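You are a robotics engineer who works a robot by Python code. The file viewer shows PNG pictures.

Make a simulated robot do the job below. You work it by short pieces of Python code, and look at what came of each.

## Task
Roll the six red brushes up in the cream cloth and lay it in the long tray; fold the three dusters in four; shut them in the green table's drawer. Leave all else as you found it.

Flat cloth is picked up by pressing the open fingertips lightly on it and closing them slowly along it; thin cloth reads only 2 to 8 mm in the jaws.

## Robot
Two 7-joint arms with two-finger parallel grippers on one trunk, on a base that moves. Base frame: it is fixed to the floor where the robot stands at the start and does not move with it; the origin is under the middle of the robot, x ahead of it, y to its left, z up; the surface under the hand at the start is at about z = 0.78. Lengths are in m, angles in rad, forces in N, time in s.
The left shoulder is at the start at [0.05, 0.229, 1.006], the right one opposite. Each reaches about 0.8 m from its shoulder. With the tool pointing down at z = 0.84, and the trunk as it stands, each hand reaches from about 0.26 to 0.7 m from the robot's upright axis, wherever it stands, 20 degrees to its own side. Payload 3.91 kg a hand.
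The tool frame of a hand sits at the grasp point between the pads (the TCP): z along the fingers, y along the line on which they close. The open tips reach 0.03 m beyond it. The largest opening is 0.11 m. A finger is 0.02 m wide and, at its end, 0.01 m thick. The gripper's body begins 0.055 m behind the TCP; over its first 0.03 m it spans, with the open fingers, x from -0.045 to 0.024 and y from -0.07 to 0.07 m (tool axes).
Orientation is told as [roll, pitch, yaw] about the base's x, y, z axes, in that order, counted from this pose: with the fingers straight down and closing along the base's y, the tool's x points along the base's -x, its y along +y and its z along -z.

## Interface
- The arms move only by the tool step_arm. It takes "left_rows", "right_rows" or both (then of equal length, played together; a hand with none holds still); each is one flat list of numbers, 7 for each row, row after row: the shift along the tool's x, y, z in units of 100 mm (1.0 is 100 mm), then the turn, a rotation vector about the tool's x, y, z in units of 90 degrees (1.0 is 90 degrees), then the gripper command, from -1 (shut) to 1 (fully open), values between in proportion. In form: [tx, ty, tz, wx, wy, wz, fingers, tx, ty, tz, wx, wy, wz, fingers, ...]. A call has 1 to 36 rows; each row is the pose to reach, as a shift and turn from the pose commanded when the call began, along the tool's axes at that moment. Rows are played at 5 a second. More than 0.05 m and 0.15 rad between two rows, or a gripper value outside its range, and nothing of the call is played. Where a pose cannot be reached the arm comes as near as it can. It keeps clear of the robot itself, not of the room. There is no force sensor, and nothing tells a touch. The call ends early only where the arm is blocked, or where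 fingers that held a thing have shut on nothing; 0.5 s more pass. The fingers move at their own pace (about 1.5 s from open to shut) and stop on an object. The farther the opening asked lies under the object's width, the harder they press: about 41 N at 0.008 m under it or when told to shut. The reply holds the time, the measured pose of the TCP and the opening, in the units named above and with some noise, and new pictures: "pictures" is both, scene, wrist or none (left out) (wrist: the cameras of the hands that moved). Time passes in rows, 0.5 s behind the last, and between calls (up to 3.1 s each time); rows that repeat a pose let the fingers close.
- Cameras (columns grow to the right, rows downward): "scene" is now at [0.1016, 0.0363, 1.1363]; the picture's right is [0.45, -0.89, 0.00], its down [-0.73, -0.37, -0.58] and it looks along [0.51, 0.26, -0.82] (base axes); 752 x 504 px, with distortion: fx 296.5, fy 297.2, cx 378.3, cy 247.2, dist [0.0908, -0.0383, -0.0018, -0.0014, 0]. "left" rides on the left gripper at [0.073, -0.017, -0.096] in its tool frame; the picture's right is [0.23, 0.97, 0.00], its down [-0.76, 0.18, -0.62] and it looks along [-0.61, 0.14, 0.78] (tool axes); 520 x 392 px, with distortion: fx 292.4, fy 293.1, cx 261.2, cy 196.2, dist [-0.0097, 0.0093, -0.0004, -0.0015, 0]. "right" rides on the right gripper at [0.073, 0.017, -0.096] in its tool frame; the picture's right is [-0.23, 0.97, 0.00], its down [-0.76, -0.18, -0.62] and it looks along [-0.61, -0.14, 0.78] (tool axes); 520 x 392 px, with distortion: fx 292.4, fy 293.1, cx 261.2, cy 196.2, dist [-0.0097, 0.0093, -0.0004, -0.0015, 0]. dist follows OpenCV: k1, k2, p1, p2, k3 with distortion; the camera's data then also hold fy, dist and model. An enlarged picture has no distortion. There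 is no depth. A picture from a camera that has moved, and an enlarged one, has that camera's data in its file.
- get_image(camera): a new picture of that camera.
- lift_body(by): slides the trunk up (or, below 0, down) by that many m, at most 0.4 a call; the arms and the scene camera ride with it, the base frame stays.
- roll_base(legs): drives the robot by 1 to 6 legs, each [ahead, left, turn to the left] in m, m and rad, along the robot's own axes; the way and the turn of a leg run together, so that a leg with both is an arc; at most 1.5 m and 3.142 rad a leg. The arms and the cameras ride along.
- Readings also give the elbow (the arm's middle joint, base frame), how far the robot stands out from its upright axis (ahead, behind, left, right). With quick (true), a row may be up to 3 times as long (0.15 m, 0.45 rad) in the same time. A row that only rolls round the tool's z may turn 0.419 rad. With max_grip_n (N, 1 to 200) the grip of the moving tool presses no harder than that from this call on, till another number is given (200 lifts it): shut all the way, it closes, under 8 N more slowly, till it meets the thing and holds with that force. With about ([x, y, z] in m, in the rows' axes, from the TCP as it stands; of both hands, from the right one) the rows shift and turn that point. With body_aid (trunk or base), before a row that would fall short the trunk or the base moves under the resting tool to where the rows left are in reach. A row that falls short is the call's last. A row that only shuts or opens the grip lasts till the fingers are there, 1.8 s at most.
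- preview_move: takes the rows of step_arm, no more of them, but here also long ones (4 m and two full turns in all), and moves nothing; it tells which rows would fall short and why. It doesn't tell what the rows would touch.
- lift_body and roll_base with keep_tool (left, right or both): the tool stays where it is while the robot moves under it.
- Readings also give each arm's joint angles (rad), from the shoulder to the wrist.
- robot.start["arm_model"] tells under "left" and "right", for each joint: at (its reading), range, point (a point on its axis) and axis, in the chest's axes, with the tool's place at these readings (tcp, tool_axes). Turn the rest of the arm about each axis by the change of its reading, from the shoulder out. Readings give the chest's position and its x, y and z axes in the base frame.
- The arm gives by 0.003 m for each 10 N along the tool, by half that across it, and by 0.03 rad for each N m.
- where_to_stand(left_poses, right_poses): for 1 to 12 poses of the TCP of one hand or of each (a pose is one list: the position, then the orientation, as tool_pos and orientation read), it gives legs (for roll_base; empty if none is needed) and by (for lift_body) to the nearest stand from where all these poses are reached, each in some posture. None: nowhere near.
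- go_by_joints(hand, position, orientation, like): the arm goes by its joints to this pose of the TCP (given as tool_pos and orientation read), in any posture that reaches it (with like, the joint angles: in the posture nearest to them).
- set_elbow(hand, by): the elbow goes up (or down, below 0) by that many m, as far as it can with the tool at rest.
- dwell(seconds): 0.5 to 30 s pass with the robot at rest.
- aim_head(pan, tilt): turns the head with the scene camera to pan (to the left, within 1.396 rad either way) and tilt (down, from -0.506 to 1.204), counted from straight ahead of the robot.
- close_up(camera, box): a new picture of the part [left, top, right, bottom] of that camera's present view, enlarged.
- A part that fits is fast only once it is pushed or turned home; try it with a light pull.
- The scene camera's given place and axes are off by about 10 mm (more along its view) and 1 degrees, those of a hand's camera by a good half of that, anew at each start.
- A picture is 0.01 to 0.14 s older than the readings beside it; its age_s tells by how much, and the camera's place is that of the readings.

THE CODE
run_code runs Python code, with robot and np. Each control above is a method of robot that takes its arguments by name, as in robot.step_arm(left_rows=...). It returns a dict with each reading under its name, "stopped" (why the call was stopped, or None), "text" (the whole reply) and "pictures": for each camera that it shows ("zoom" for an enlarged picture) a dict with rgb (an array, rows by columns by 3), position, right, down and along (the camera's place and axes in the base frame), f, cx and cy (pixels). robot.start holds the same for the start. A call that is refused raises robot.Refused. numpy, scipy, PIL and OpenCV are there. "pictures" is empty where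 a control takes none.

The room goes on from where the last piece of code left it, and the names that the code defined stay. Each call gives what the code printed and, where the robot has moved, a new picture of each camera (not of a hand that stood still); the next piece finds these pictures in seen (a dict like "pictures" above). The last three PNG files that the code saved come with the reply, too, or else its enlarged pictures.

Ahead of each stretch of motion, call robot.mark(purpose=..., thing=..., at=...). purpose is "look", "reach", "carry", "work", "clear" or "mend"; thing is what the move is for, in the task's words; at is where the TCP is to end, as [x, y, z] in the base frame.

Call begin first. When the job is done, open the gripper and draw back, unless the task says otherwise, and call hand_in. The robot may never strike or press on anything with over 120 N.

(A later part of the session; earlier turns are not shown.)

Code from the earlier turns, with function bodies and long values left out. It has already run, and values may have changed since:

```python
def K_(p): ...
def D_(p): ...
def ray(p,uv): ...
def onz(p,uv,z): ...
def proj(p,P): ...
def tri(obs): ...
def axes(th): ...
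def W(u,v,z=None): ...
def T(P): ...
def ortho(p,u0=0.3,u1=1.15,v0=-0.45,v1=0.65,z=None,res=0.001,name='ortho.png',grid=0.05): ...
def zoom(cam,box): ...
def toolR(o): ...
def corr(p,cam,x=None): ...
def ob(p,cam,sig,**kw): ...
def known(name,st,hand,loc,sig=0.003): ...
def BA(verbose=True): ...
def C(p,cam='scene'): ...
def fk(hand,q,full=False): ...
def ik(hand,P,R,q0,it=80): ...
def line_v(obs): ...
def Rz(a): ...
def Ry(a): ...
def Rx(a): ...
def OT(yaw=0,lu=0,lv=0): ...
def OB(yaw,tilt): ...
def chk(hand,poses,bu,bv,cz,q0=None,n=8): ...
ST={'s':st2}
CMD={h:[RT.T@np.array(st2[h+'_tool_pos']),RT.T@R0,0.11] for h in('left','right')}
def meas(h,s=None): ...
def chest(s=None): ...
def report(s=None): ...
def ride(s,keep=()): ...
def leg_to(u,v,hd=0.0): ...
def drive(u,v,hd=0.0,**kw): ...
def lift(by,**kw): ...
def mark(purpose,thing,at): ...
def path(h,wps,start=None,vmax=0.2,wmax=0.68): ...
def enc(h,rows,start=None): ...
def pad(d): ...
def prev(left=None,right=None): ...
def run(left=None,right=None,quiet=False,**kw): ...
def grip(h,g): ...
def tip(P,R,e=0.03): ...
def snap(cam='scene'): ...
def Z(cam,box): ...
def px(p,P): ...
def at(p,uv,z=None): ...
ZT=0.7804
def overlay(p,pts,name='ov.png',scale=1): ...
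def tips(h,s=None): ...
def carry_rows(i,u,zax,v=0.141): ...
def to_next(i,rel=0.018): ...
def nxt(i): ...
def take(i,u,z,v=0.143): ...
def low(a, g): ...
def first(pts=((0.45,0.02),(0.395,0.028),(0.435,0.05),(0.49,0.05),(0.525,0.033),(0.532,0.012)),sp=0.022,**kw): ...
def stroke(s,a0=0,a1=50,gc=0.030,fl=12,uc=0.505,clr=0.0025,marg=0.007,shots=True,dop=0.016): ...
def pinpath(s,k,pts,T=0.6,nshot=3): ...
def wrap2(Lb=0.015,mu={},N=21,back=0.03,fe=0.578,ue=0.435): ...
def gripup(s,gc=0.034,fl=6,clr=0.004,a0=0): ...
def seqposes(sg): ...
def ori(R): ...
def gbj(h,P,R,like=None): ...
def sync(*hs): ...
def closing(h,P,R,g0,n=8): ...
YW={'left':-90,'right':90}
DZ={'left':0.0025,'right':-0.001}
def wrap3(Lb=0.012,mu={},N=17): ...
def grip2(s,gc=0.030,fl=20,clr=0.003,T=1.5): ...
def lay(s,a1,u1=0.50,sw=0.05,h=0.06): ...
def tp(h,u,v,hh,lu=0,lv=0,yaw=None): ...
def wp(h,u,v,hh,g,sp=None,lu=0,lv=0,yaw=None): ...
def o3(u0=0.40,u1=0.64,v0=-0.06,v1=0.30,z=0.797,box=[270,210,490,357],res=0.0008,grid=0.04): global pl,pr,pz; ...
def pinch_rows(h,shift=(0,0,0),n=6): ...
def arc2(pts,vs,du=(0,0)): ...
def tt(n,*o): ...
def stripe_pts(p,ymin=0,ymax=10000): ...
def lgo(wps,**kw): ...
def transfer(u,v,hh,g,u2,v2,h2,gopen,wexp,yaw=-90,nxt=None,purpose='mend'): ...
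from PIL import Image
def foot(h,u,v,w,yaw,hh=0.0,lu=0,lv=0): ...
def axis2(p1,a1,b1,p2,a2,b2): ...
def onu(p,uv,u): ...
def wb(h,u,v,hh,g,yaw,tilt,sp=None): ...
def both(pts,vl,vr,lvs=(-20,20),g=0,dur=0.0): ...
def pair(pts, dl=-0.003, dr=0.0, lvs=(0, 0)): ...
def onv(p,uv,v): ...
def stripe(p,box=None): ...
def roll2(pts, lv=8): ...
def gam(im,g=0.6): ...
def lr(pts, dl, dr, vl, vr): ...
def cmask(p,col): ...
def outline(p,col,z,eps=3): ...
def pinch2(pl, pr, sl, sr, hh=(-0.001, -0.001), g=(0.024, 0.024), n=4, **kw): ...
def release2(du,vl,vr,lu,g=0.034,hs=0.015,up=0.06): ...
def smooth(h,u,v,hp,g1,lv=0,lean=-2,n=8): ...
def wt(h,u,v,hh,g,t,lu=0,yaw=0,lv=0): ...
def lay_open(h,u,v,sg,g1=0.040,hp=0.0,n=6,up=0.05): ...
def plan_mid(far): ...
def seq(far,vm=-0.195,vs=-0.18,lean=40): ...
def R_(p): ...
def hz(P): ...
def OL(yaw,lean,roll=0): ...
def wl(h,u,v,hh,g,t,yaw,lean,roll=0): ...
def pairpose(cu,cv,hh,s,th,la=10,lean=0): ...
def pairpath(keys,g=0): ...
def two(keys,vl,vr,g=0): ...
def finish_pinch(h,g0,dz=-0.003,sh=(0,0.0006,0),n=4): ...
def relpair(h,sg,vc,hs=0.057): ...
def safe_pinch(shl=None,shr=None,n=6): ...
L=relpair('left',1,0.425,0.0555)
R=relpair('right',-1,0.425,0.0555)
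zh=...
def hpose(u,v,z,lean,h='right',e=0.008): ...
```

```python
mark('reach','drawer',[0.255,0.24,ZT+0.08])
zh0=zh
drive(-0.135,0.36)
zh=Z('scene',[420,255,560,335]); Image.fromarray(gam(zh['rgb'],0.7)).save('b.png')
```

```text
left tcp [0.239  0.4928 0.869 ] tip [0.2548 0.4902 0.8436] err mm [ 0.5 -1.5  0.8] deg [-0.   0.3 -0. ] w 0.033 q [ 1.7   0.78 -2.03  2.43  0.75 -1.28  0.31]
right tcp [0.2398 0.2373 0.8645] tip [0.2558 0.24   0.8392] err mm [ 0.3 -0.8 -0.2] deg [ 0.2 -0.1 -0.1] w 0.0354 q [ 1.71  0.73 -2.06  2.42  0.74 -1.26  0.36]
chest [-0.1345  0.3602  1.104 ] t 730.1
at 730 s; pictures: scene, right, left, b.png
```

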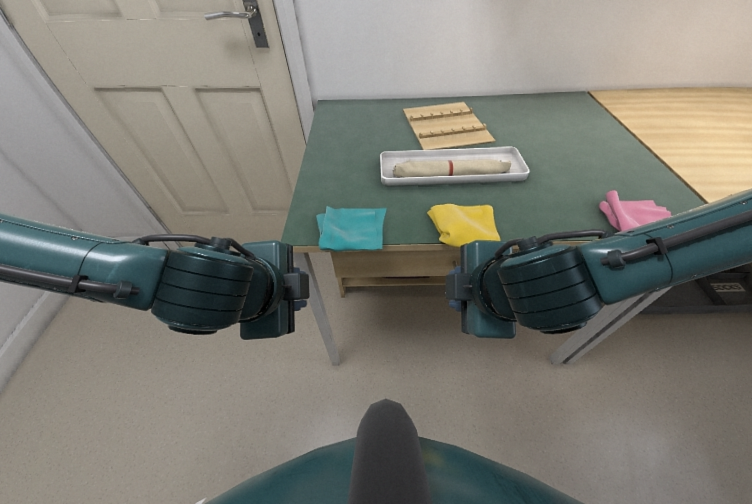

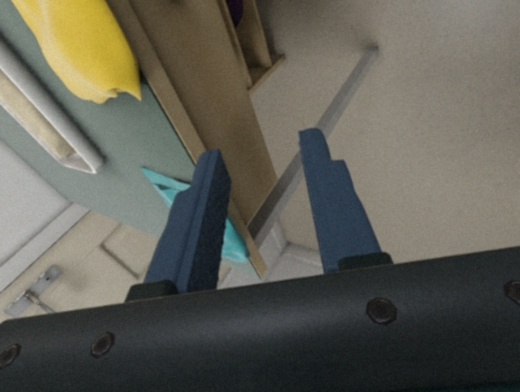

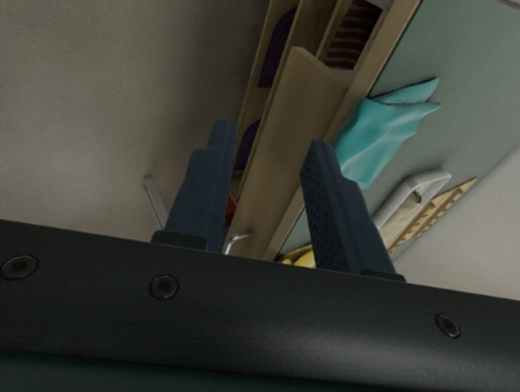

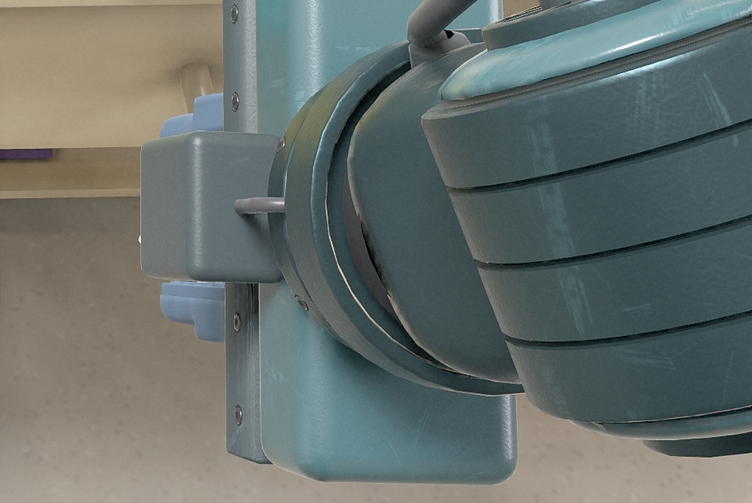

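```python
mark('reach','drawer',[0.373,0.115,0.70])
Rh=OT(90,55,0); BAR=np.array([0.381,0.115,0.695])
R=path('right',[(np.array([0.275,0.17,0.80]),OT(90,45,2),0.045,('t',0.7)),(BAR-Rh[:,2]*0.07,Rh,0.05,('t',0.9))])
if prev(None,R):
    run(None,R)
    pr=snap('right'); zr=Z('right',[130,0,430,260]); Image.fromarray(gam(zr['rgb'],0.6)).save('b.png')
    overlay(pr,[[0.381,v,0.695] for v in (0.04,0.08,0.115,0.15,0.19)],'a.png',2)
```

```text
8 rows: every row is in reach
left tcp [0.2386 0.4927 0.869 ] tip [0.2544 0.4901 0.8436] err mm [ 0.1 -1.6  0.8] deg [-0.1  0.3 -0. ] w 0.033 q [ 1.7   0.78 -2.03  2.43  0.76 -1.28  0.31]
right tcp [0.3244 0.1142 0.7352] tip [0.3489 0.1143 0.7179] err mm [ 0.7 -0.8  0. ] deg [0.2 0.1 0.1] w 0.0493 q [ 1.27  0.94 -2.18  2.   -0.22 -1.05  0.47]
chest [-0.1349  0.3601  1.1036] t 732.7
at 733 s; pictures: scene, right, b.png, a.png
```

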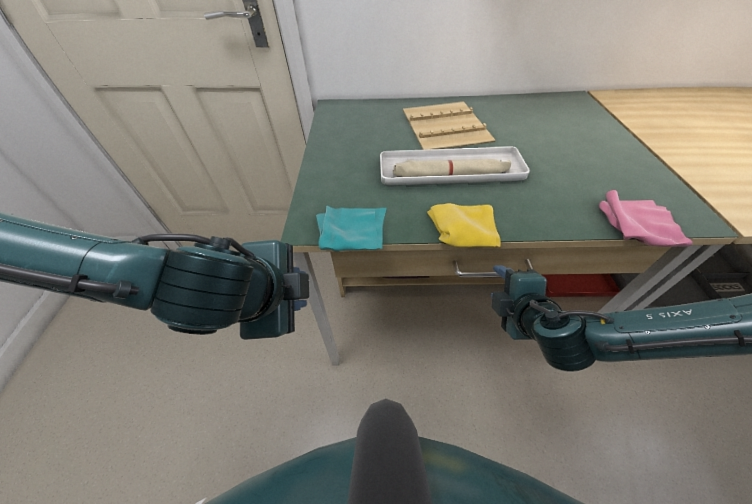

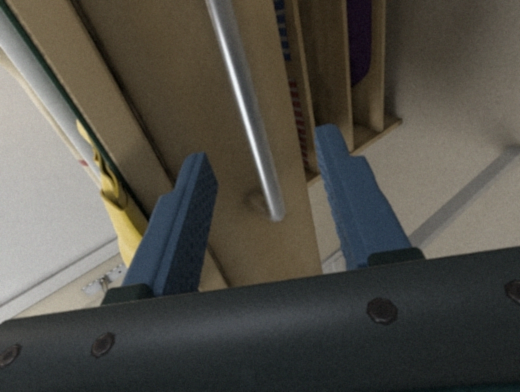

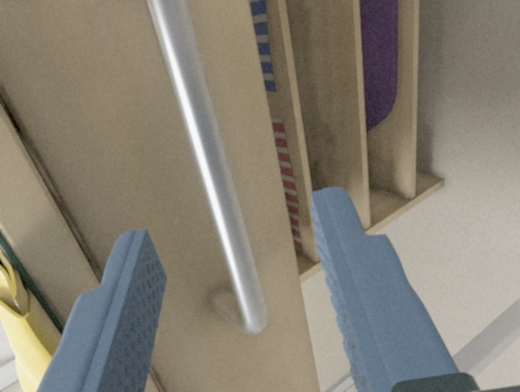

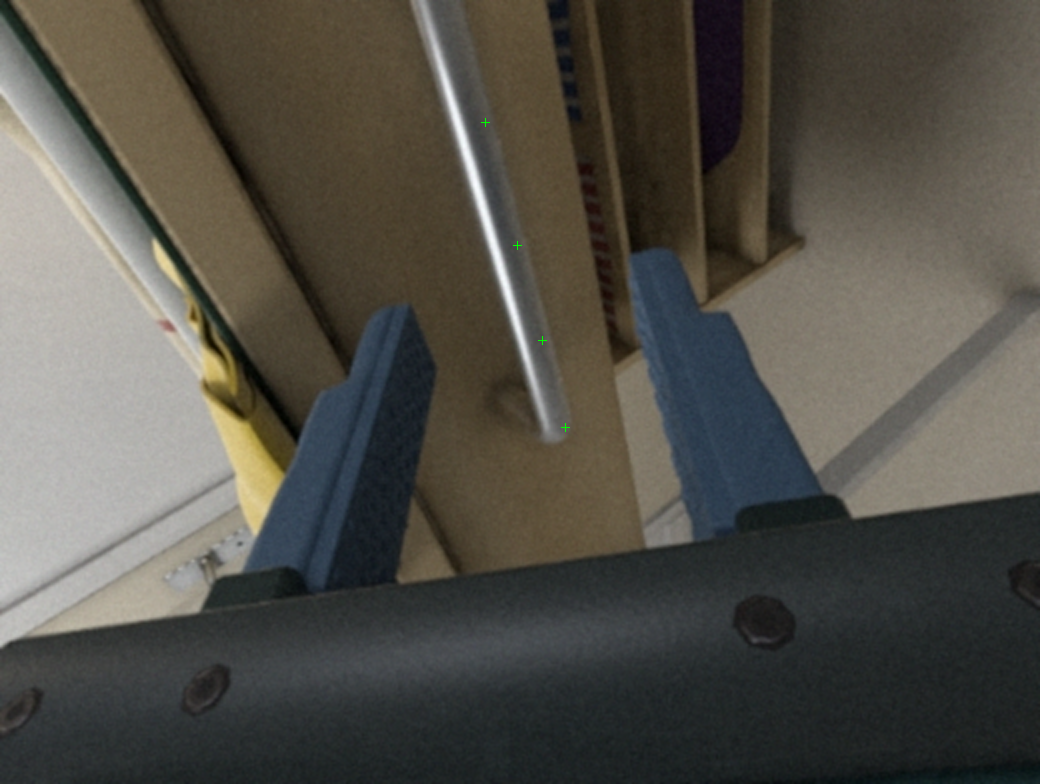

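```python
zh=Z('scene',[440,240,550,300]); Image.fromarray(gam(zh['rgb'],0.7)).save('b.png')
def line_uz(obs):
    A=[];b=[]
    for p,uv in obs:
        P0=at(p,uv,0.5); P1=at(p,uv,0.7); d=(P1-P0)[[0,2]]; n=np.array([-d[1],d[0]])/np.linalg.norm(d)
        A.append(n); b.append(n@P0[[0,2]])
    A=np.array(A);b=np.array(b); x=np.linalg.lstsq(A,b,rcond=None)[0]; return x.round(4),(A@x-b).round(4)
obs=[(pr,(220,2)),(pr,(250,122)),(pr,(268,185)),(zh0,(250,311)),(zh0,(550,304))]
print(line_uz(obs))
```

```text
(array([0.3808, 0.6997]), array([-0.001 ,  0.0006,  0.0004, -0.0002,  0.0002]))
at 733 s; pictures: b.png
```

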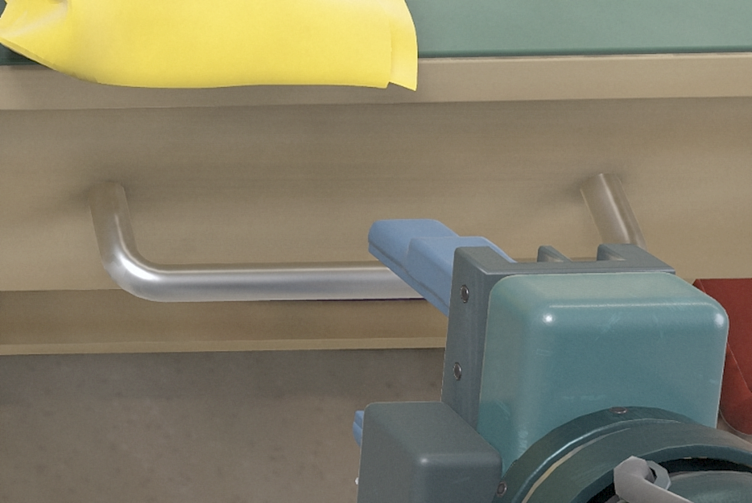

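```python
BAR=np.array([0.3808,0.115,0.6995]); PG=BAR-Rh[:,2]*0.005
mark('reach','drawer',PG)
R=path('right',[(PG-Rh[:,2]*0.025,Rh,0.036,('t',0.5)),(PG,Rh,0.034,('t',0.5))])
R+=[(PG,Rh,0.0)]
run(None,R,max_grip_n=45)
print(ST['s']['right_grip_width'])
if 0.006<ST['s']['right_grip_width']<0.02:
    mark('work','drawer',PG+[-0.22,0,0])
    run(None,path('right',[(PG+[-0.012,0,0],Rh,0.0,('t',0.5)),(PG+[-0.05,0,0],Rh,0.0,('t',0.6))]))
```

```text
left tcp [0.2388 0.4928 0.8689] tip [0.2546 0.4901 0.8435] err mm [ 0.3 -1.6  0.7] deg [-0.1  0.3 -0. ] w 0.033 q [ 1.7   0.78 -2.03  2.43  0.76 -1.28  0.31]
right tcp [0.3788 0.1147 0.7033] tip [0.4034 0.1146 0.6862] err mm [ 2.1 -0.3  0.9] deg [-0.1 -0.3 -0.1] w 0.0116 q [ 1.22  0.81 -2.13  1.74 -0.2  -0.92  0.5 ]
chest [-0.1347  0.3601  1.1036] t 734.6
0.0116
left tcp [0.239  0.4927 0.8687] tip [0.2548 0.4901 0.8433] err mm [ 0.5 -1.6  0.5] deg [-0.1  0.4 -0. ] w 0.033 q [ 1.69  0.78 -2.03  2.43  0.75 -1.28  0.31]
right tcp [0.3333 0.1153 0.7035] tip [0.3581 0.1152 0.6865] err mm [6.6 0.3 1.1] deg [-0.2 -0.5  0.1] w 0.0116 q [ 1.18  0.87 -2.15  1.88 -0.28 -1.03  0.52]
chest [-0.1346  0.36    1.1051] t 736.2
at 736 s; pictures: scene, right
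```

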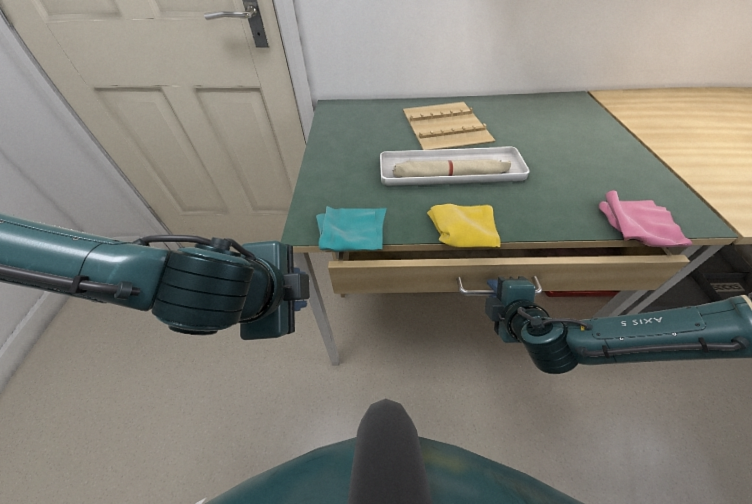

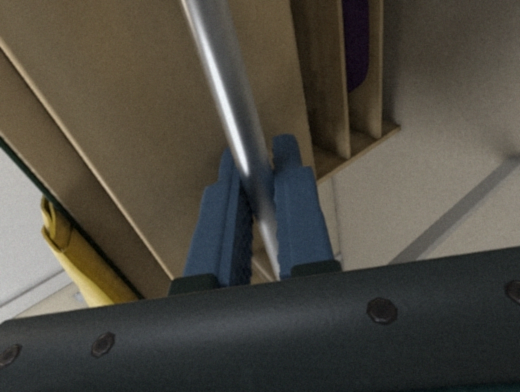

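```python
R=path('right',[(PG+[-0.14,0,0],Rh,0.0,('t',0.9)),(PG+[-0.205,0,0],Rh,0.0,('t',0.9)),(PG+[-0.226,0,0],Rh,0.0,('t',0.6))])
if prev(None,R):
    run(None,R)
```

```text
12 rows: every row is in reach
left tcp [0.2389 0.493  0.8687] tip [0.2546 0.4903 0.8433] err mm [ 0.4 -1.4  0.5] deg [-0.1  0.3 -0. ] w 0.033 q [ 1.7   0.78 -2.03  2.43  0.75 -1.28  0.31]
right tcp [0.1575 0.1158 0.7049] tip [0.1824 0.1158 0.6881] err mm [6.8 0.8 2.5] deg [-0.3 -1.   0.2] w 0.0116 q [ 0.77  1.07 -2.13  2.23 -0.7  -1.37  0.5 ]
chest [-0.1347  0.3606  1.1042] t 739.1
at 739 s; pictures: scene, right
```

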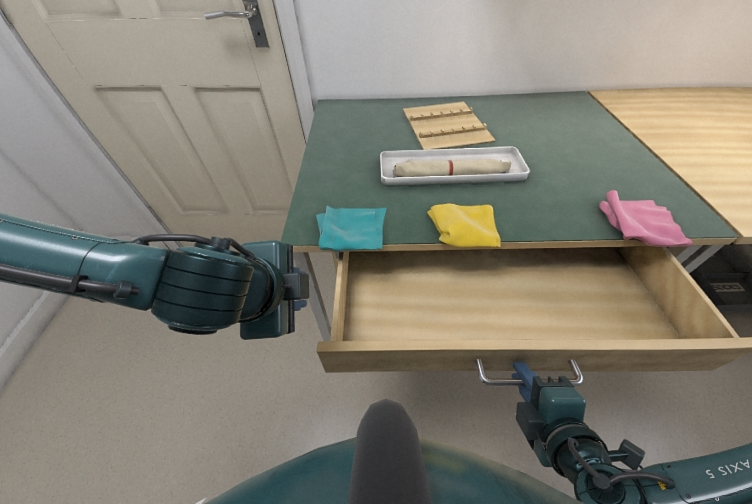

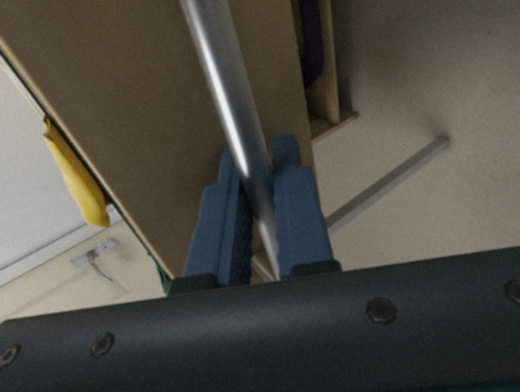

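```python
za=Z('scene',[300,235,420,380]); Image.fromarray(gam(za['rgb'],0.8)).save('a.png')
zb=Z('scene',[600,230,752,380]); Image.fromarray(gam(zb['rgb'],0.8)).save('b.png')
pl=snap('left'); Image.fromarray(gam(pl['rgb'],0.6)).save('c.png')
```

```text
at 739 s; pictures: a.png, b.png, c.png
```

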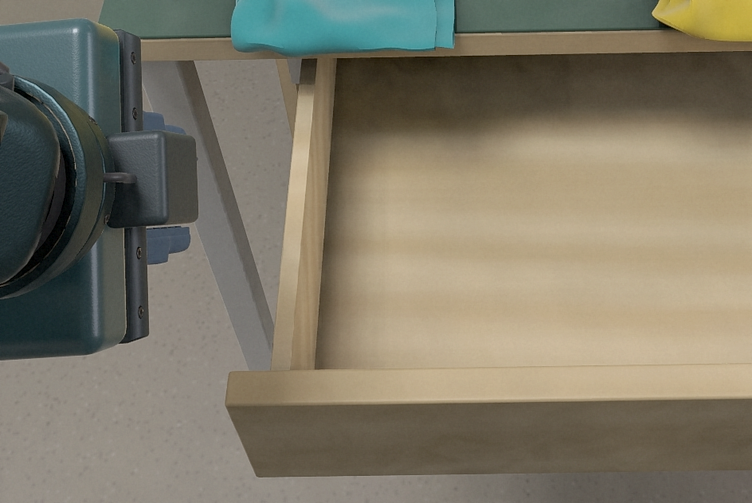

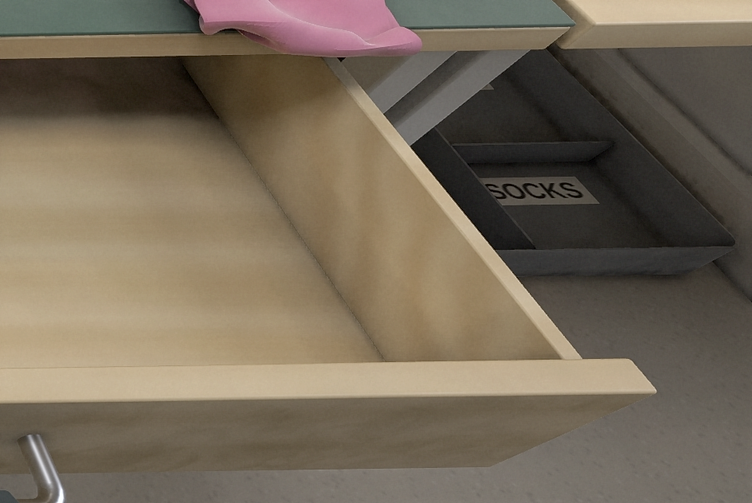

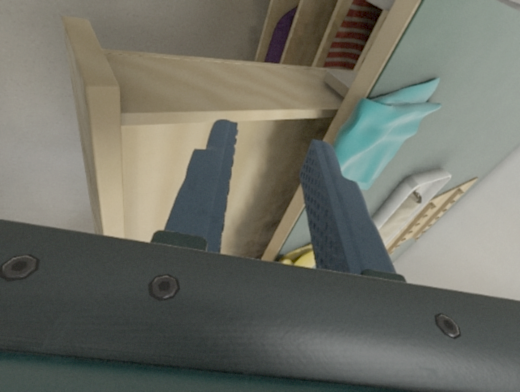

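```python
A=tt('front top outer left',(za,(226,405)),(pl,(87,87)))
B=tt('front top inner left',(za,(229,372)),(pl,(118,86)))
Cc=tt('front bottom outer left',(za,(257,476)),(pl,(64,17)))
print(A,B,Cc)
zt=A[2]
print('right front top',at(zb,(656,392),zt),at(zb,(628,358),zt))
for zz in (zt,zt-0.005,zt-0.01): print(zz,'side top inner L',at(za,(292,369),zz),at(za,(316,60),zz),'R',at(zb,(560,358),zz),at(zb,(327,58),zz))
def onv_(p,uv,v):
    A=at(p,uv,ZT); B=at(p,uv,ZT+0.1); return (A+(B-A)*(v-A[1])/(B[1]-A[1])).round(4)
vr=at(zb,(560,358),zt-0.005)[1]; print('floor R',onv_(zb,(383,360),vr),onv_(zb,(185,62),vr))
vl=at(za,(292,369),zt-0.005)[1]; print('floor L',onv_(za,(315,368),vl),onv_(za,(336,60),vl))
```

```text
front top outer left [0.1909 0.469 ] h -0.0197 res 0.2
front top inner left [0.2069 0.4697] h -0.0202 res 0.5
front bottom outer left [0.1912 0.469 ] h -0.1185 res 0.1
[0.1909 0.469  0.7607] [0.2069 0.4697 0.7602] [0.1912 0.469  0.6619]
right front top [ 0.1904 -0.2369  0.7607] [ 0.2074 -0.2373  0.7607]
0.7606865494411429 side top inner L [0.2083 0.4391 0.7607] [0.403  0.4407 0.7607] R [ 0.208  -0.205   0.7607] [ 0.3999 -0.2095  0.7607]
0.7556865494411429 side top inner L [0.2105 0.4399 0.7557] [0.4072 0.4416 0.7557] R [ 0.2102 -0.2109  0.7557] [ 0.4041 -0.2154  0.7557]
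0.7506865494411429 side top inner L [0.2127 0.4407 0.7507] [0.4114 0.4424 0.7507] R [ 0.2124 -0.2168  0.7507] [ 0.4083 -0.2213  0.7507]
floor R [ 0.2484 -0.2109  0.6696] [ 0.4716 -0.2109  0.6733]
floor L [0.2467 0.4399 0.6739] [0.4715 0.4399 0.679 ]
at 739 s; pictures: none, as the robot has not moved
```

```python
ZF=0.672
def gp(h,u,v,z,g,t,lean=55):
    # pose whose lower finger's inner tip is at (u,v,z) for opening g
    R=OT(YW[h],lean,0); c=np.array([np.cos(np.radians(lean)),0,np.sin(np.radians(lean))])
    return (tip(np.array([u,v,z+DZ[h]])+c*g/2,R),R,g,('t',t))
mark('clear','drawer',[0.13,0.12,0.76])
Pm=meas('right')[0]; P0=np.array([Pm[0]-0.002,0.115,0.7028])
R=path('right',[(P0,Rh,0.034,('t',0.7)),(P0-Rh[:,2]*0.035,Rh,0.04,('t',0.5)),(np.array([0.135,0.125,0.79]),OT(90,48,0),0.04,('t',0.5))])
R2=path('right',[(np.array([0.21,0.15,0.845]),OT(90,50,0),0.04,('t',0.6)),gp('right',0.335,0.178,0.80,0.04,0.8),gp('right',0.372,0.178,0.776,0.04,0.5)],start=R[-1])
L2=path('left',[gp('left',0.335,0.43,0.80,0.04,1.4),gp('left',0.372,0.423,0.776,0.04,0.5)])
if prev([tuple(CMD['left'])]*len(R)+L2,R+R2):
    run(None,R,quiet=True,max_grip_n=35)
    mark('reach','teal and yellow dusters',gp('right',0.402,0.178,0.776,0.04,1)[0])
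    run(L2,R2)
    pl=snap('left'); pr=snap('right')
    zl=Z('left',[150,0,450,260]); zr=Z('right',[90,0,390,260])
    Image.fromarray(np.hstack([gam(zl['rgb']),gam(zr['rgb'])])).save('b.png')
```

```text
19 rows: right hand would fall short: row 9, 10, 11, 12, 13, 14 (row 9: joint 4 at its end (1 is at the shoulder); short by 0.025 m and 0.035 rad; another posture of the arm reaches the last pose; with body_aid the robot looks for a place from which the rows are in reach)
at 739 s; pictures: scene
```

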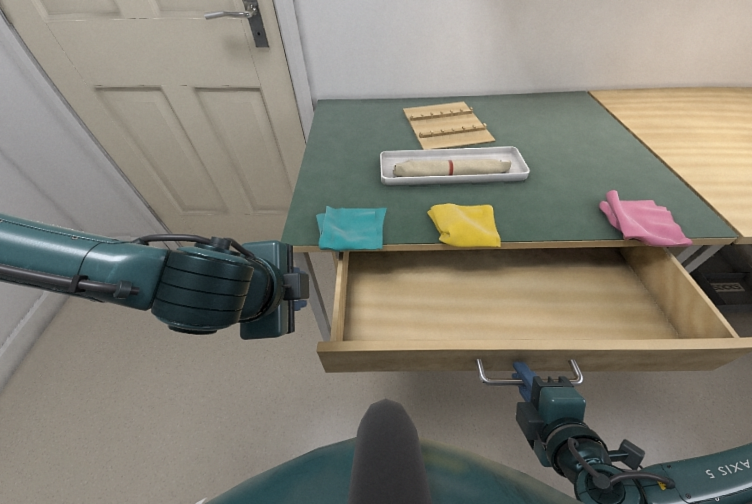

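```python
mark('clear','drawer',[0.125,0.115,0.725])
R=path('right',[(P0,Rh,0.034,('t',0.7)),(P0-Rh[:,2]*0.025,Rh,0.038,('t',0.4)),(P0-Rh[:,2]*0.042,OT(90,50,0),0.04,('t',0.4))])
if prev(None,R):
    run(None,R,max_grip_n=35)
    mark('reach','teal and yellow dusters',[0.06,0.05,0.73])
    s=robot.roll_base(legs=[leg_to(-0.20,0.31)]); ride(s); report()
    print(s['stopped'])
```

```text
8 rows: every row is in reach
left tcp [0.2386 0.4927 0.8689] tip [0.2544 0.4901 0.8435] err mm [ 0.1 -1.6  0.7] deg [-0.1  0.3 -0. ] w 0.033 q [ 1.7   0.78 -2.03  2.43  0.75 -1.28  0.31]
right tcp [0.1218 0.1152 0.7269] tip [0.1449 0.1153 0.7077] err mm [0.8 0.2 0. ] deg [ 0.3 -0.3 -0.1] w 0.0398 q [ 0.76  1.16 -2.15  2.38 -0.66 -1.38  0.43]
chest [-0.135   0.3604  1.1042] t 741.5
left tcp [0.175  0.4416 0.869 ] tip [0.1908 0.439  0.8436] err mm [ 0.2 -1.2  0.6] deg [-0.   0.3 -0.1] w 0.033 q [ 1.7   0.78 -2.03  2.43  0.75 -1.28  0.31]
right tcp [0.0574 0.0641 0.7269] tip [0.0805 0.0641 0.7077] err mm [ 0.3  0.5 -0. ] deg [ 0.3 -0.2 -0. ] w 0.0398 q [ 0.76  1.16 -2.15  2.38 -0.65 -1.38  0.43]
chest [-0.1989  0.3091  1.1042] t 742.8
None
at 743 s; pictures: scene, right, left
```

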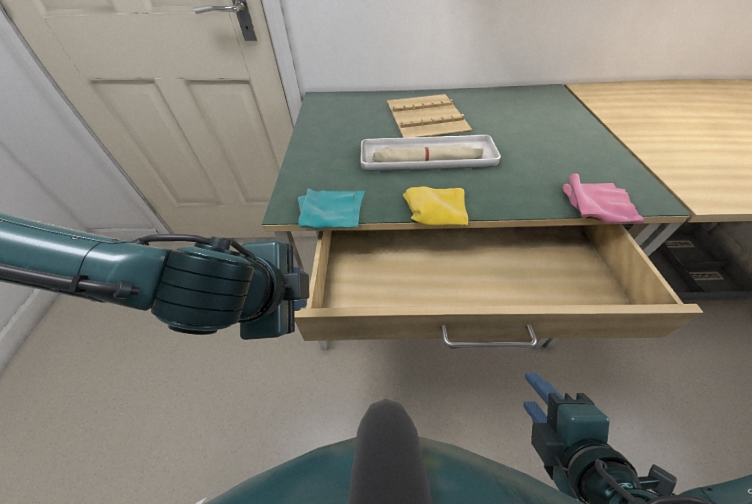

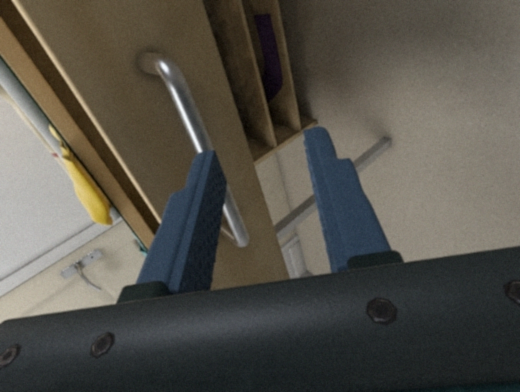

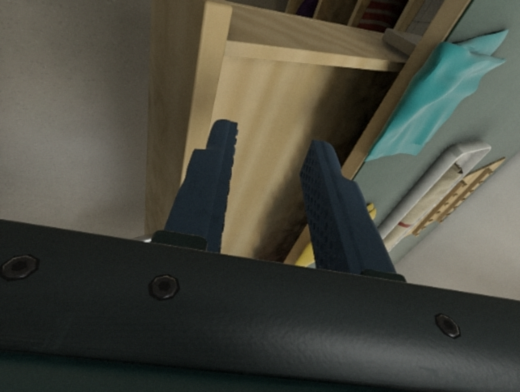

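```python
BOX=dict(panel=([0.191,-0.237,0.662],[0.207,0.47,0.7605]),top=([0.406,-0.347,0.763],[1.087,0.57,0.7804]),wl=([0.207,0.44,0.662],[0.6,0.452,0.757]),wr=([0.207,-0.222,0.662],[0.6,-0.21,0.757]),floor=([0.207,-0.21,0.662],[0.6,0.44,0.672]),handle=([0.155,0.027,0.694],[0.191,0.203,0.706]))
def boxpts(lo,hi,n=5): return np.array(np.meshgrid(*[np.linspace(a,b,n) for a,b in zip(lo,hi)])).reshape(3,-1).T
def clear(h,rows):
    out={}
    for i,(P,R,g) in enumerate(rows):
        cy=-0.017 if h=='left' else 0.017
        parts=dict(f=np.vstack([boxpts([-0.01,g/2,-0.055],[0.01,g/2+0.01,0.03],4),boxpts([-0.01,-g/2-0.01,-0.055],[0.01,-g/2,0.03],4)]),b=boxpts([-0.045,-0.07,-0.11],[0.024,0.07,-0.055],15),w=boxpts([-0.05,-0.05,-0.26],[0.05,0.05,-0.11],7),c=boxpts([0.05,cy-0.022,-0.125],[0.098,cy+0.022,-0.08],5))
        for pn,q in parts.items():
            W=q@R.T+np.array(P)-[0,0,DZ[h]]
            for bn,(lo,hi) in BOX.items():
                d=np.maximum(np.maximum(np.array(lo)-W,W-np.array(hi)),0); d=np.linalg.norm(d,axis=1).min()
                if d<out.get((pn,bn),(0.03,))[0]: out[(pn,bn)]=(round(float(d),4),i)
    print(h,out); return out
R=path('right',[(np.array([0.11,0.075,0.775]),OT(90,40,0),0.04,('t',0.5)),(np.array([0.175,0.105,0.825]),OT(90,40,0),0.04,('t',0.5)),(np.array([0.265,0.15,0.83]),OT(90,50,0),0.04,('t',0.6)),gp('right',0.372,0.178,0.776,0.04,0.9)])
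L=path('left',[(np.array([0.28,0.432,0.845]),OT(-90,46,-2),0.04,('t',1.5)),gp('left',0.372,0.423,0.776,0.04,1.0)])
clear('right',R); clear('left',L)
if prev(L,R):
    mark('reach','teal and yellow dusters',gp('right',0.402,0.178,0.776,0.04,1)[0])
    run(L,R)
    pl=snap('left'); pr=snap('right')
    zl=Z('left',[150,0,450,260]); zr=Z('right',[90,0,390,260])
    Image.fromarray(np.hstack([gam(zl['rgb']),gam(zr['rgb'])])).save('b.png')
```

```text
right {('f', 'panel'): (0.0253, 5)}
left {('f', 'wl'): (0.0129, 12), ('b', 'wl'): (0.0268, 12)}
13 rows: every row is in reach
left tcp [0.3581 0.4212 0.8114] tip [0.3826 0.4211 0.794 ] err mm [-0.8 -1.8 -0.7] deg [-0.1  0.4 -0.1] w 0.0391 q [ 1.49  0.5  -2.08  1.79  0.28 -1.12  0.33]
right tcp [0.3589 0.1786 0.8101] tip [0.3835 0.1785 0.793 ] err mm [-0.   0.6  1.5] deg [ 0.2 -0.2 -0.2] w 0.0398 q [ 1.22  0.63 -1.74  1.8   0.17 -1.15  0.08]
chest [-0.199   0.3092  1.1033] t 745.9
at 746 s; pictures: scene, right, left, b.png
```

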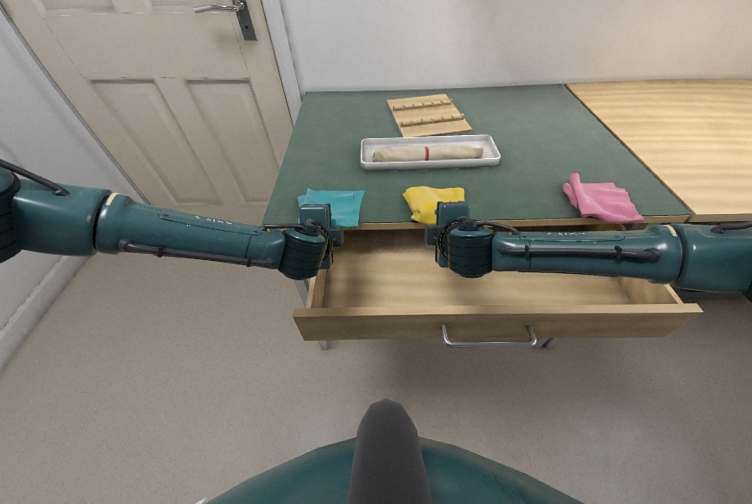

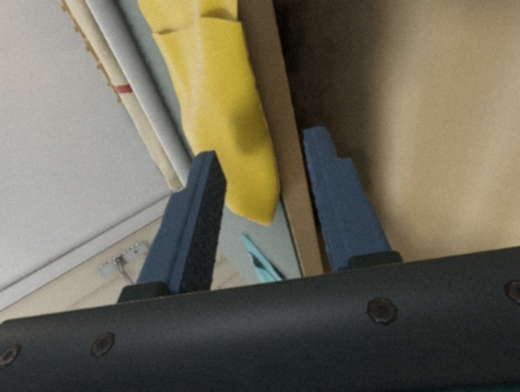

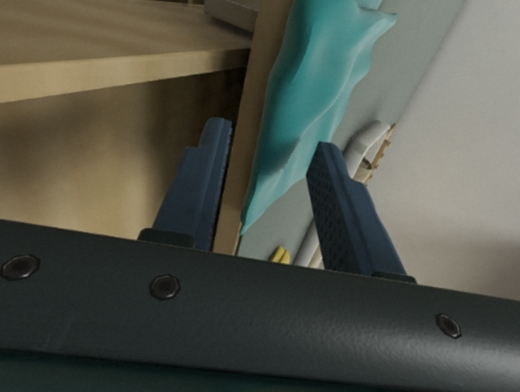

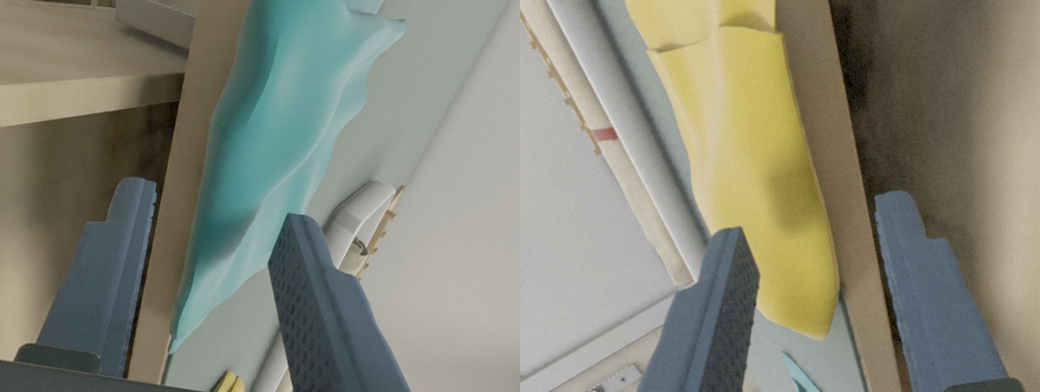

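```python
print('L lower edge',[at(zl,uv,0.7634+0.0025).round(4) for uv in [(143,380),(165,200),(193,2)]])
print('L spine',[[at(zl,uv,z+0.0025).round(4)[:2] for z in (0.778,0.782,0.786)] for uv in [(200,205),(212,115),(186,275)]])
print('R lower edge',[at(zr,uv,0.7634-0.001).round(4) for uv in [(374,388),(345,200),(312,2)]])
print('R top edge',[at(zr,uv,ZT-0.001).round(4) for uv in [(321,297),(345,388)]])
print('R spine',[[at(zr,uv,z-0.001).round(4)[:2] for z in (0.778,0.782,0.786)] for uv in [(300,170),(278,100),(313,230)]])
for h,z_ in (('left',zl),('right',zr)):
    P,R=meas(h); w=ST['s'][h+'_grip_width']; sg=-1 if h=='left' else 1
    q=[P+R@np.array([0.01,sg*w/2,0.03]),P+R@np.array([0.01,-sg*w/2,0.03])]
    print(h,np.round(q,4),px(z_,np.array(q)).round(0))
```

```text
L lower edge [array([0.4131, 0.2866, 0.7659]), array([0.3981, 0.406 , 0.7659]), array([0.3918, 0.47  , 0.7659])]
L spine [[array([0.3991, 0.4109]), array([0.3918, 0.415 ]), array([0.3845, 0.4191])], [array([0.3919, 0.4441]), array([0.3851, 0.4463]), array([0.3782, 0.4485])], [array([0.4028, 0.3768]), array([0.3953, 0.3829]), array([0.3878, 0.3889])]]
R lower edge [array([0.3943, 0.2935, 0.7624]), array([0.3899, 0.1822, 0.7624]), array([0.3886, 0.1206, 0.7624])]
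R top edge [array([0.3944, 0.2196, 0.7794]), array([0.3937, 0.2776, 0.7794])]
R spine [[array([0.3912, 0.1644]), array([0.3842, 0.1611]), array([0.3773, 0.1578])], [array([0.3943, 0.1422]), array([0.3872, 0.1402]), array([0.38  , 0.1382])], [array([0.3921, 0.1879]), array([0.3851, 0.1833]), array([0.3781, 0.1787])]]
left [[0.3713 0.4311 0.7781]
 [0.3939 0.4311 0.8099]] [[155. 164.]
 [282. 194.]]
right [[0.3721 0.1686 0.7766]
 [0.3949 0.1684 0.8093]] [[339. 195.]
 [215. 221.]]
at 746 s; pictures: none, as the robot has not moved
```

```python
L=path('left',[gp('left',0.395,0.423,0.7725,0.04,0.7)]); R=path('right',[gp('right',0.395,0.178,0.7715,0.04,0.7)])
clear('right',R); clear('left',L)
run(L,R)
zl=Z('left',[150,40,400,230]); zr=Z('right',[130,40,380,230])
Image.fromarray(np.hstack([gam(zl['rgb']),gam(zr['rgb'])])).save('b.png')
zs=Z('scene',[280,170,500,270]); Image.fromarray(zs['rgb']).save('a.png')
```

```text
right {('f', 'top'): (0.011, 3)}
left {('f', 'top'): (0.011, 3), ('f', 'wl'): (0.0101, 3), ('b', 'wl'): (0.0233, 3)}
left tcp [0.3816 0.4217 0.8081] tip [0.4061 0.4216 0.7907] err mm [-0.3 -1.3 -0.5] deg [-0.1  0.4 -0.1] w 0.0391 q [ 1.48  0.47 -2.07  1.69  0.3  -1.05  0.3 ]
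right tcp [0.3824 0.1783 0.8049] tip [0.4071 0.1782 0.7878] err mm [0.5 0.3 0.8] deg [ 0.2 -0.2 -0.3] w 0.0398 q [ 1.24  0.6  -1.75  1.7   0.19 -1.08  0.07]
chest [-0.1989  0.3091  1.1042] t 747.2
at 747 s; pictures: scene, right, left, b.png, a.png
```

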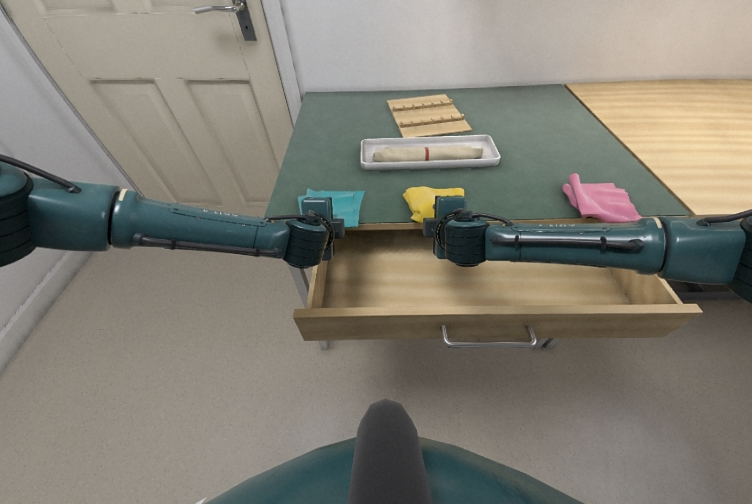

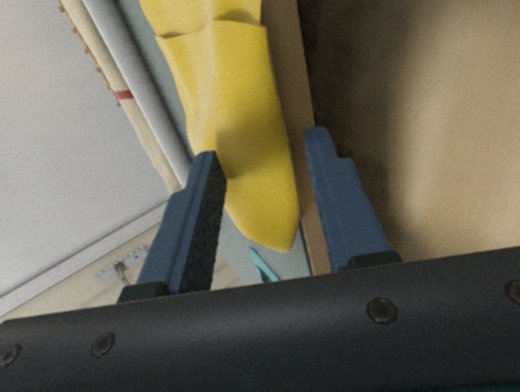

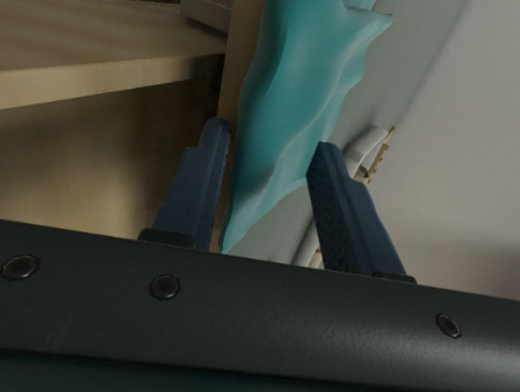

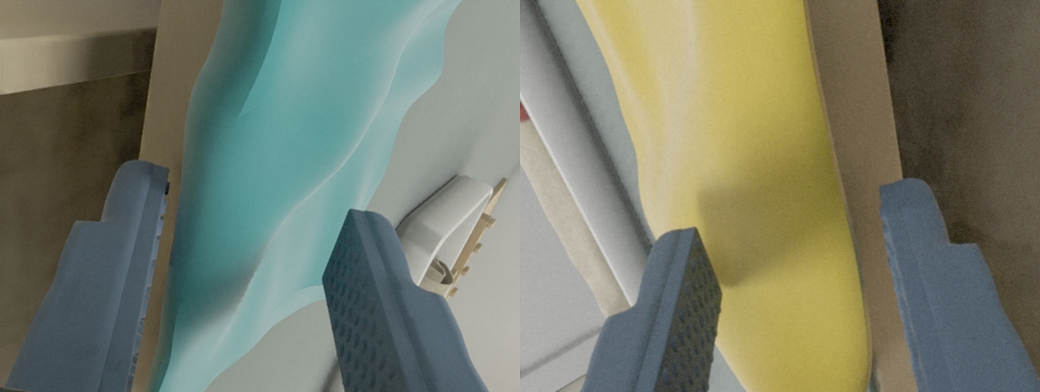

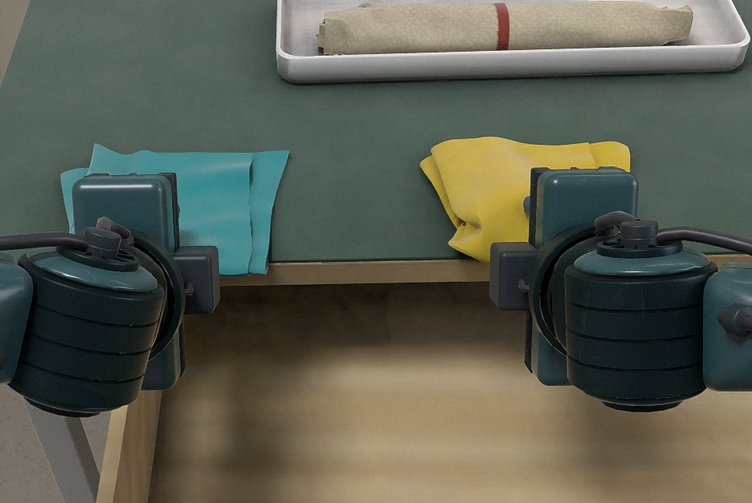

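```python
pl2=snap('left'); pr2=snap('right')
print('scene edge',[at(zs,uv,ZT).round(4) for uv in [(300,262),(420,261)]])
def ext(p,row,x0,x1,sign):
    g=p['rgb'][row-2:row+3,x0:x1].astype(float).sum(2).mean(0); d=np.diff(g)*sign; i=np.argmax(d); return (x0+i+0.5,row)
# lower edge of table top against the dark drawer interior
oL=[(pl,ext(pl,80,225,260,1)),(pl,ext(pl,100,225,255,1)),(pl2,ext(pl2,70,205,235,1)),(pl2,ext(pl2,100,205,230,1))]
oR=[(pr,ext(pr,40,265,300,-1)),(pr,ext(pr,110,280,305,-1)),(pr2,ext(pr2,40,290,320,-1)),(pr2,ext(pr2,110,300,325,-1))]
print([o[1] for o in oL],[o[1] for o in oR])
print('L',line_uz(oL),'R',line_uz(oR))
for h,p,uv in (('left',pl2,(235,60)),('right',pr2,(296,150))):
    pass
```

```text
scene edge [array([0.4052, 0.3366, 0.7804]), array([0.4039, 0.2594, 0.7804])]
[(np.float64(244.5), 80), (np.float64(240.5), 100), (np.float64(222.5), 70), (np.float64(218.5), 100)] [(np.float64(279.5), 40), (np.float64(293.5), 110), (np.float64(301.5), 40), (np.float64(312.5), 110)]
L (array([0.4037, 0.7597]), array([ 0.    , -0.    , -0.0001,  0.0001])) R (array([0.4043, 0.7522]), array([ 0.0003, -0.0004,  0.0003, -0.0003]))
at 747 s; pictures: none, as the robot has not moved
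```

```python
mark('reach','teal and yellow dusters',gp('right',0.4015,0.178,0.779,0.0,1)[0])
L=path('left',[gp('left',0.402,0.423,0.7745,0.038,0.4),gp('left',0.402,0.423,0.777,0.018,0.6),gp('left',0.4015,0.423,0.7785,0.0,0.7)])
R=path('right',[gp('right',0.4015,0.178,0.7735,0.038,0.4),gp('right',0.4015,0.178,0.776,0.018,0.6),gp('right',0.401,0.178,0.778,0.0,0.7)])
L+=[L[-1]]*2; R+=[R[-1]]*2
run(L,R)
zl=Z('left',[150,20,400,210]); zr=Z('right',[130,20,380,210])
Image.fromarray(np.hstack([gam(zl['rgb']),gam(zr['rgb'])])).save('b.png')
```

```text
left tcp [0.38   0.4209 0.8029] tip [0.4048 0.4209 0.7861] err mm [ 3.1 -2.1  4.7] deg [-0.3 -0.9  0.2] w 0.0034 q [ 1.47  0.46 -2.08  1.68  0.25 -1.06  0.34]
right tcp [0.3791 0.1775 0.7996] tip [0.404  0.1775 0.7829] err mm [ 2.6 -0.5  5.4] deg [ 0.1 -1.2 -0.2] w 0.0031 q [ 1.22  0.6  -1.75  1.7   0.15 -1.09  0.09]
chest [-0.1994  0.3091  1.1047] t 749.4
at 749 s; pictures: scene, right, left, b.png
```

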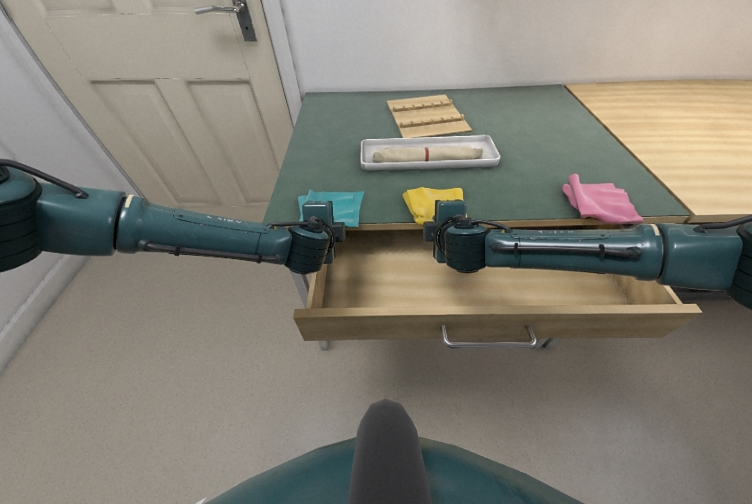

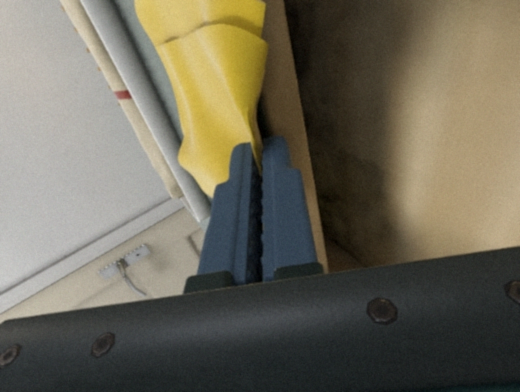

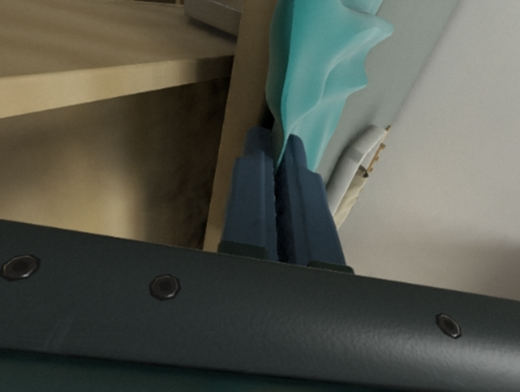

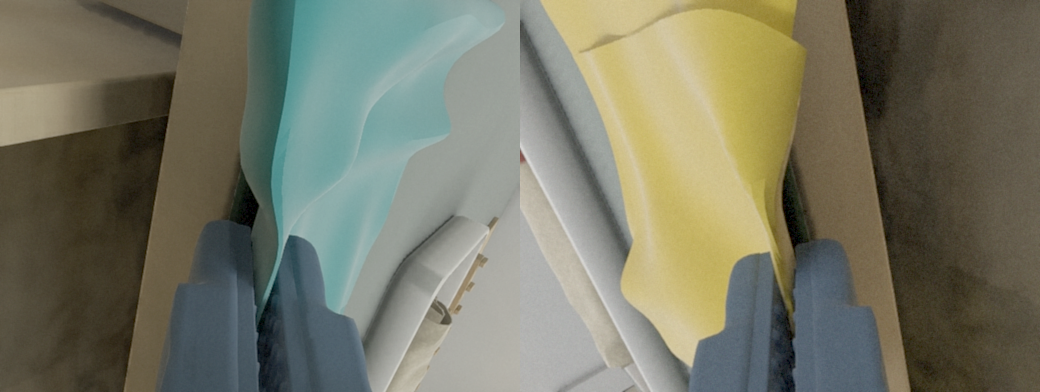

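```python
mark('carry','teal and yellow dusters',[0.33,0.16,0.93])
def wz(h,u,v,z,g,t,lu,lv=0,yaw=None): return wp(h,u,v,z-ZT,g,('t',t),lu=lu,lv=lv,yaw=yaw)
L=path('left',[wz('left',0.408,0.423,0.81,0,0.6,53),wz('left',0.405,0.418,0.875,0,0.7,45),wz('left',0.375,0.39,0.912,0,0.7,36),wz('left',0.345,0.35,0.905,0,0.8,32)])
R=path('right',[wz('right',0.408,0.178,0.81,0,0.6,53),wz('right',0.405,0.176,0.875,0,0.7,45),wz('right',0.375,0.163,0.912,0,0.7,36),wz('right',0.345,0.148,0.905,0,0.8,32)])
if prev(L,R):
    run(L,R)
    pl=snap('left'); pr=snap('right')
    zs=Z('scene',[310,130,510,300]); Image.fromarray(zs['rgb']).save('a.png')
```

```text
14 rows: every row is in reach
left tcp [0.3294 0.3487 0.9322] tip [0.3452 0.3487 0.9067] err mm [ 0.3 -1.3 -0.7] deg [-0.   0.3  0. ] w 0.0034 q [ 1.82  0.34 -1.9   1.74  1.19 -1.21 -0.06]
right tcp [0.3286 0.1471 0.9305] tip [0.3444 0.1472 0.9051] err mm [-0.5 -0.9  1.1] deg [ 0.3  0.  -0.1] w 0.0031 q [ 1.55  0.77 -1.59  1.92  1.03 -1.33 -0.34]
chest [-0.1988  0.3093  1.1042] t 752.7
at 754 s; pictures: scene, right, left, a.png
```

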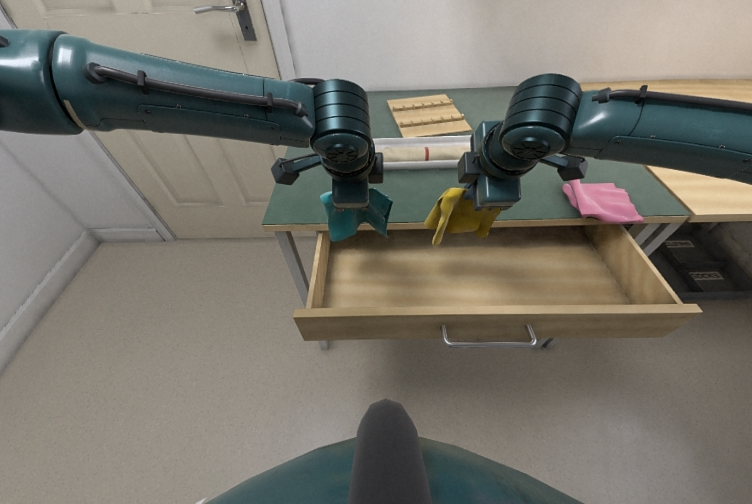

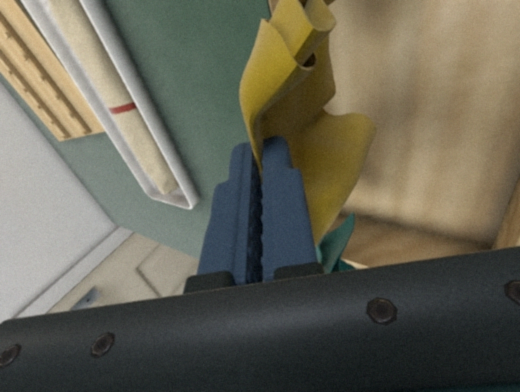

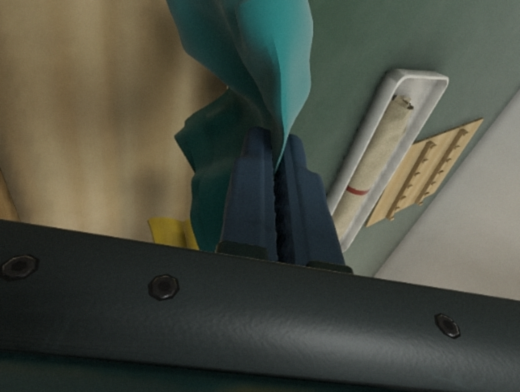

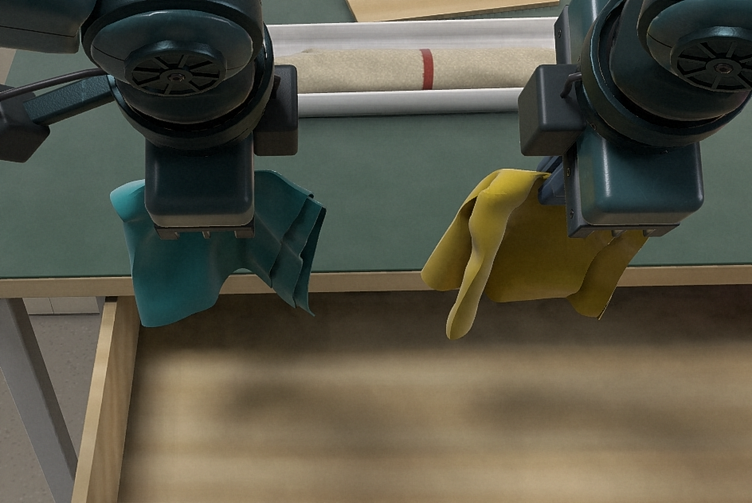

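```python
z1=Z('scene',[310,175,400,250]); Image.fromarray(gam(z1['rgb'],0.6)).save('a.png')
z2=Z('scene',[415,175,505,250]); Image.fromarray(gam(z2['rgb'],0.6)).save('b.png')
Image.fromarray(np.hstack([gam(pl['rgb'],0.6),gam(pr['rgb'],0.6)])).save('c.png')
tt('yellow near tube',(zs,(455,339)),(pr,(368,116)))
tt('teal open corner',(zs,(314,316)),(pl,(175,137)))
tt('teal open corner2',(zs,(314,316)),(pr,(353,214)))
```

```text
yellow near tube [0.3335 0.1926] h -0.0020 res 4.7
teal open corner [0.3377 0.2925] h 0.0260 res 0.5
teal open corner2 [0.3445 0.291 ] h 0.0129 res 3.8
at 754 s; pictures: a.png, b.png, c.png
```

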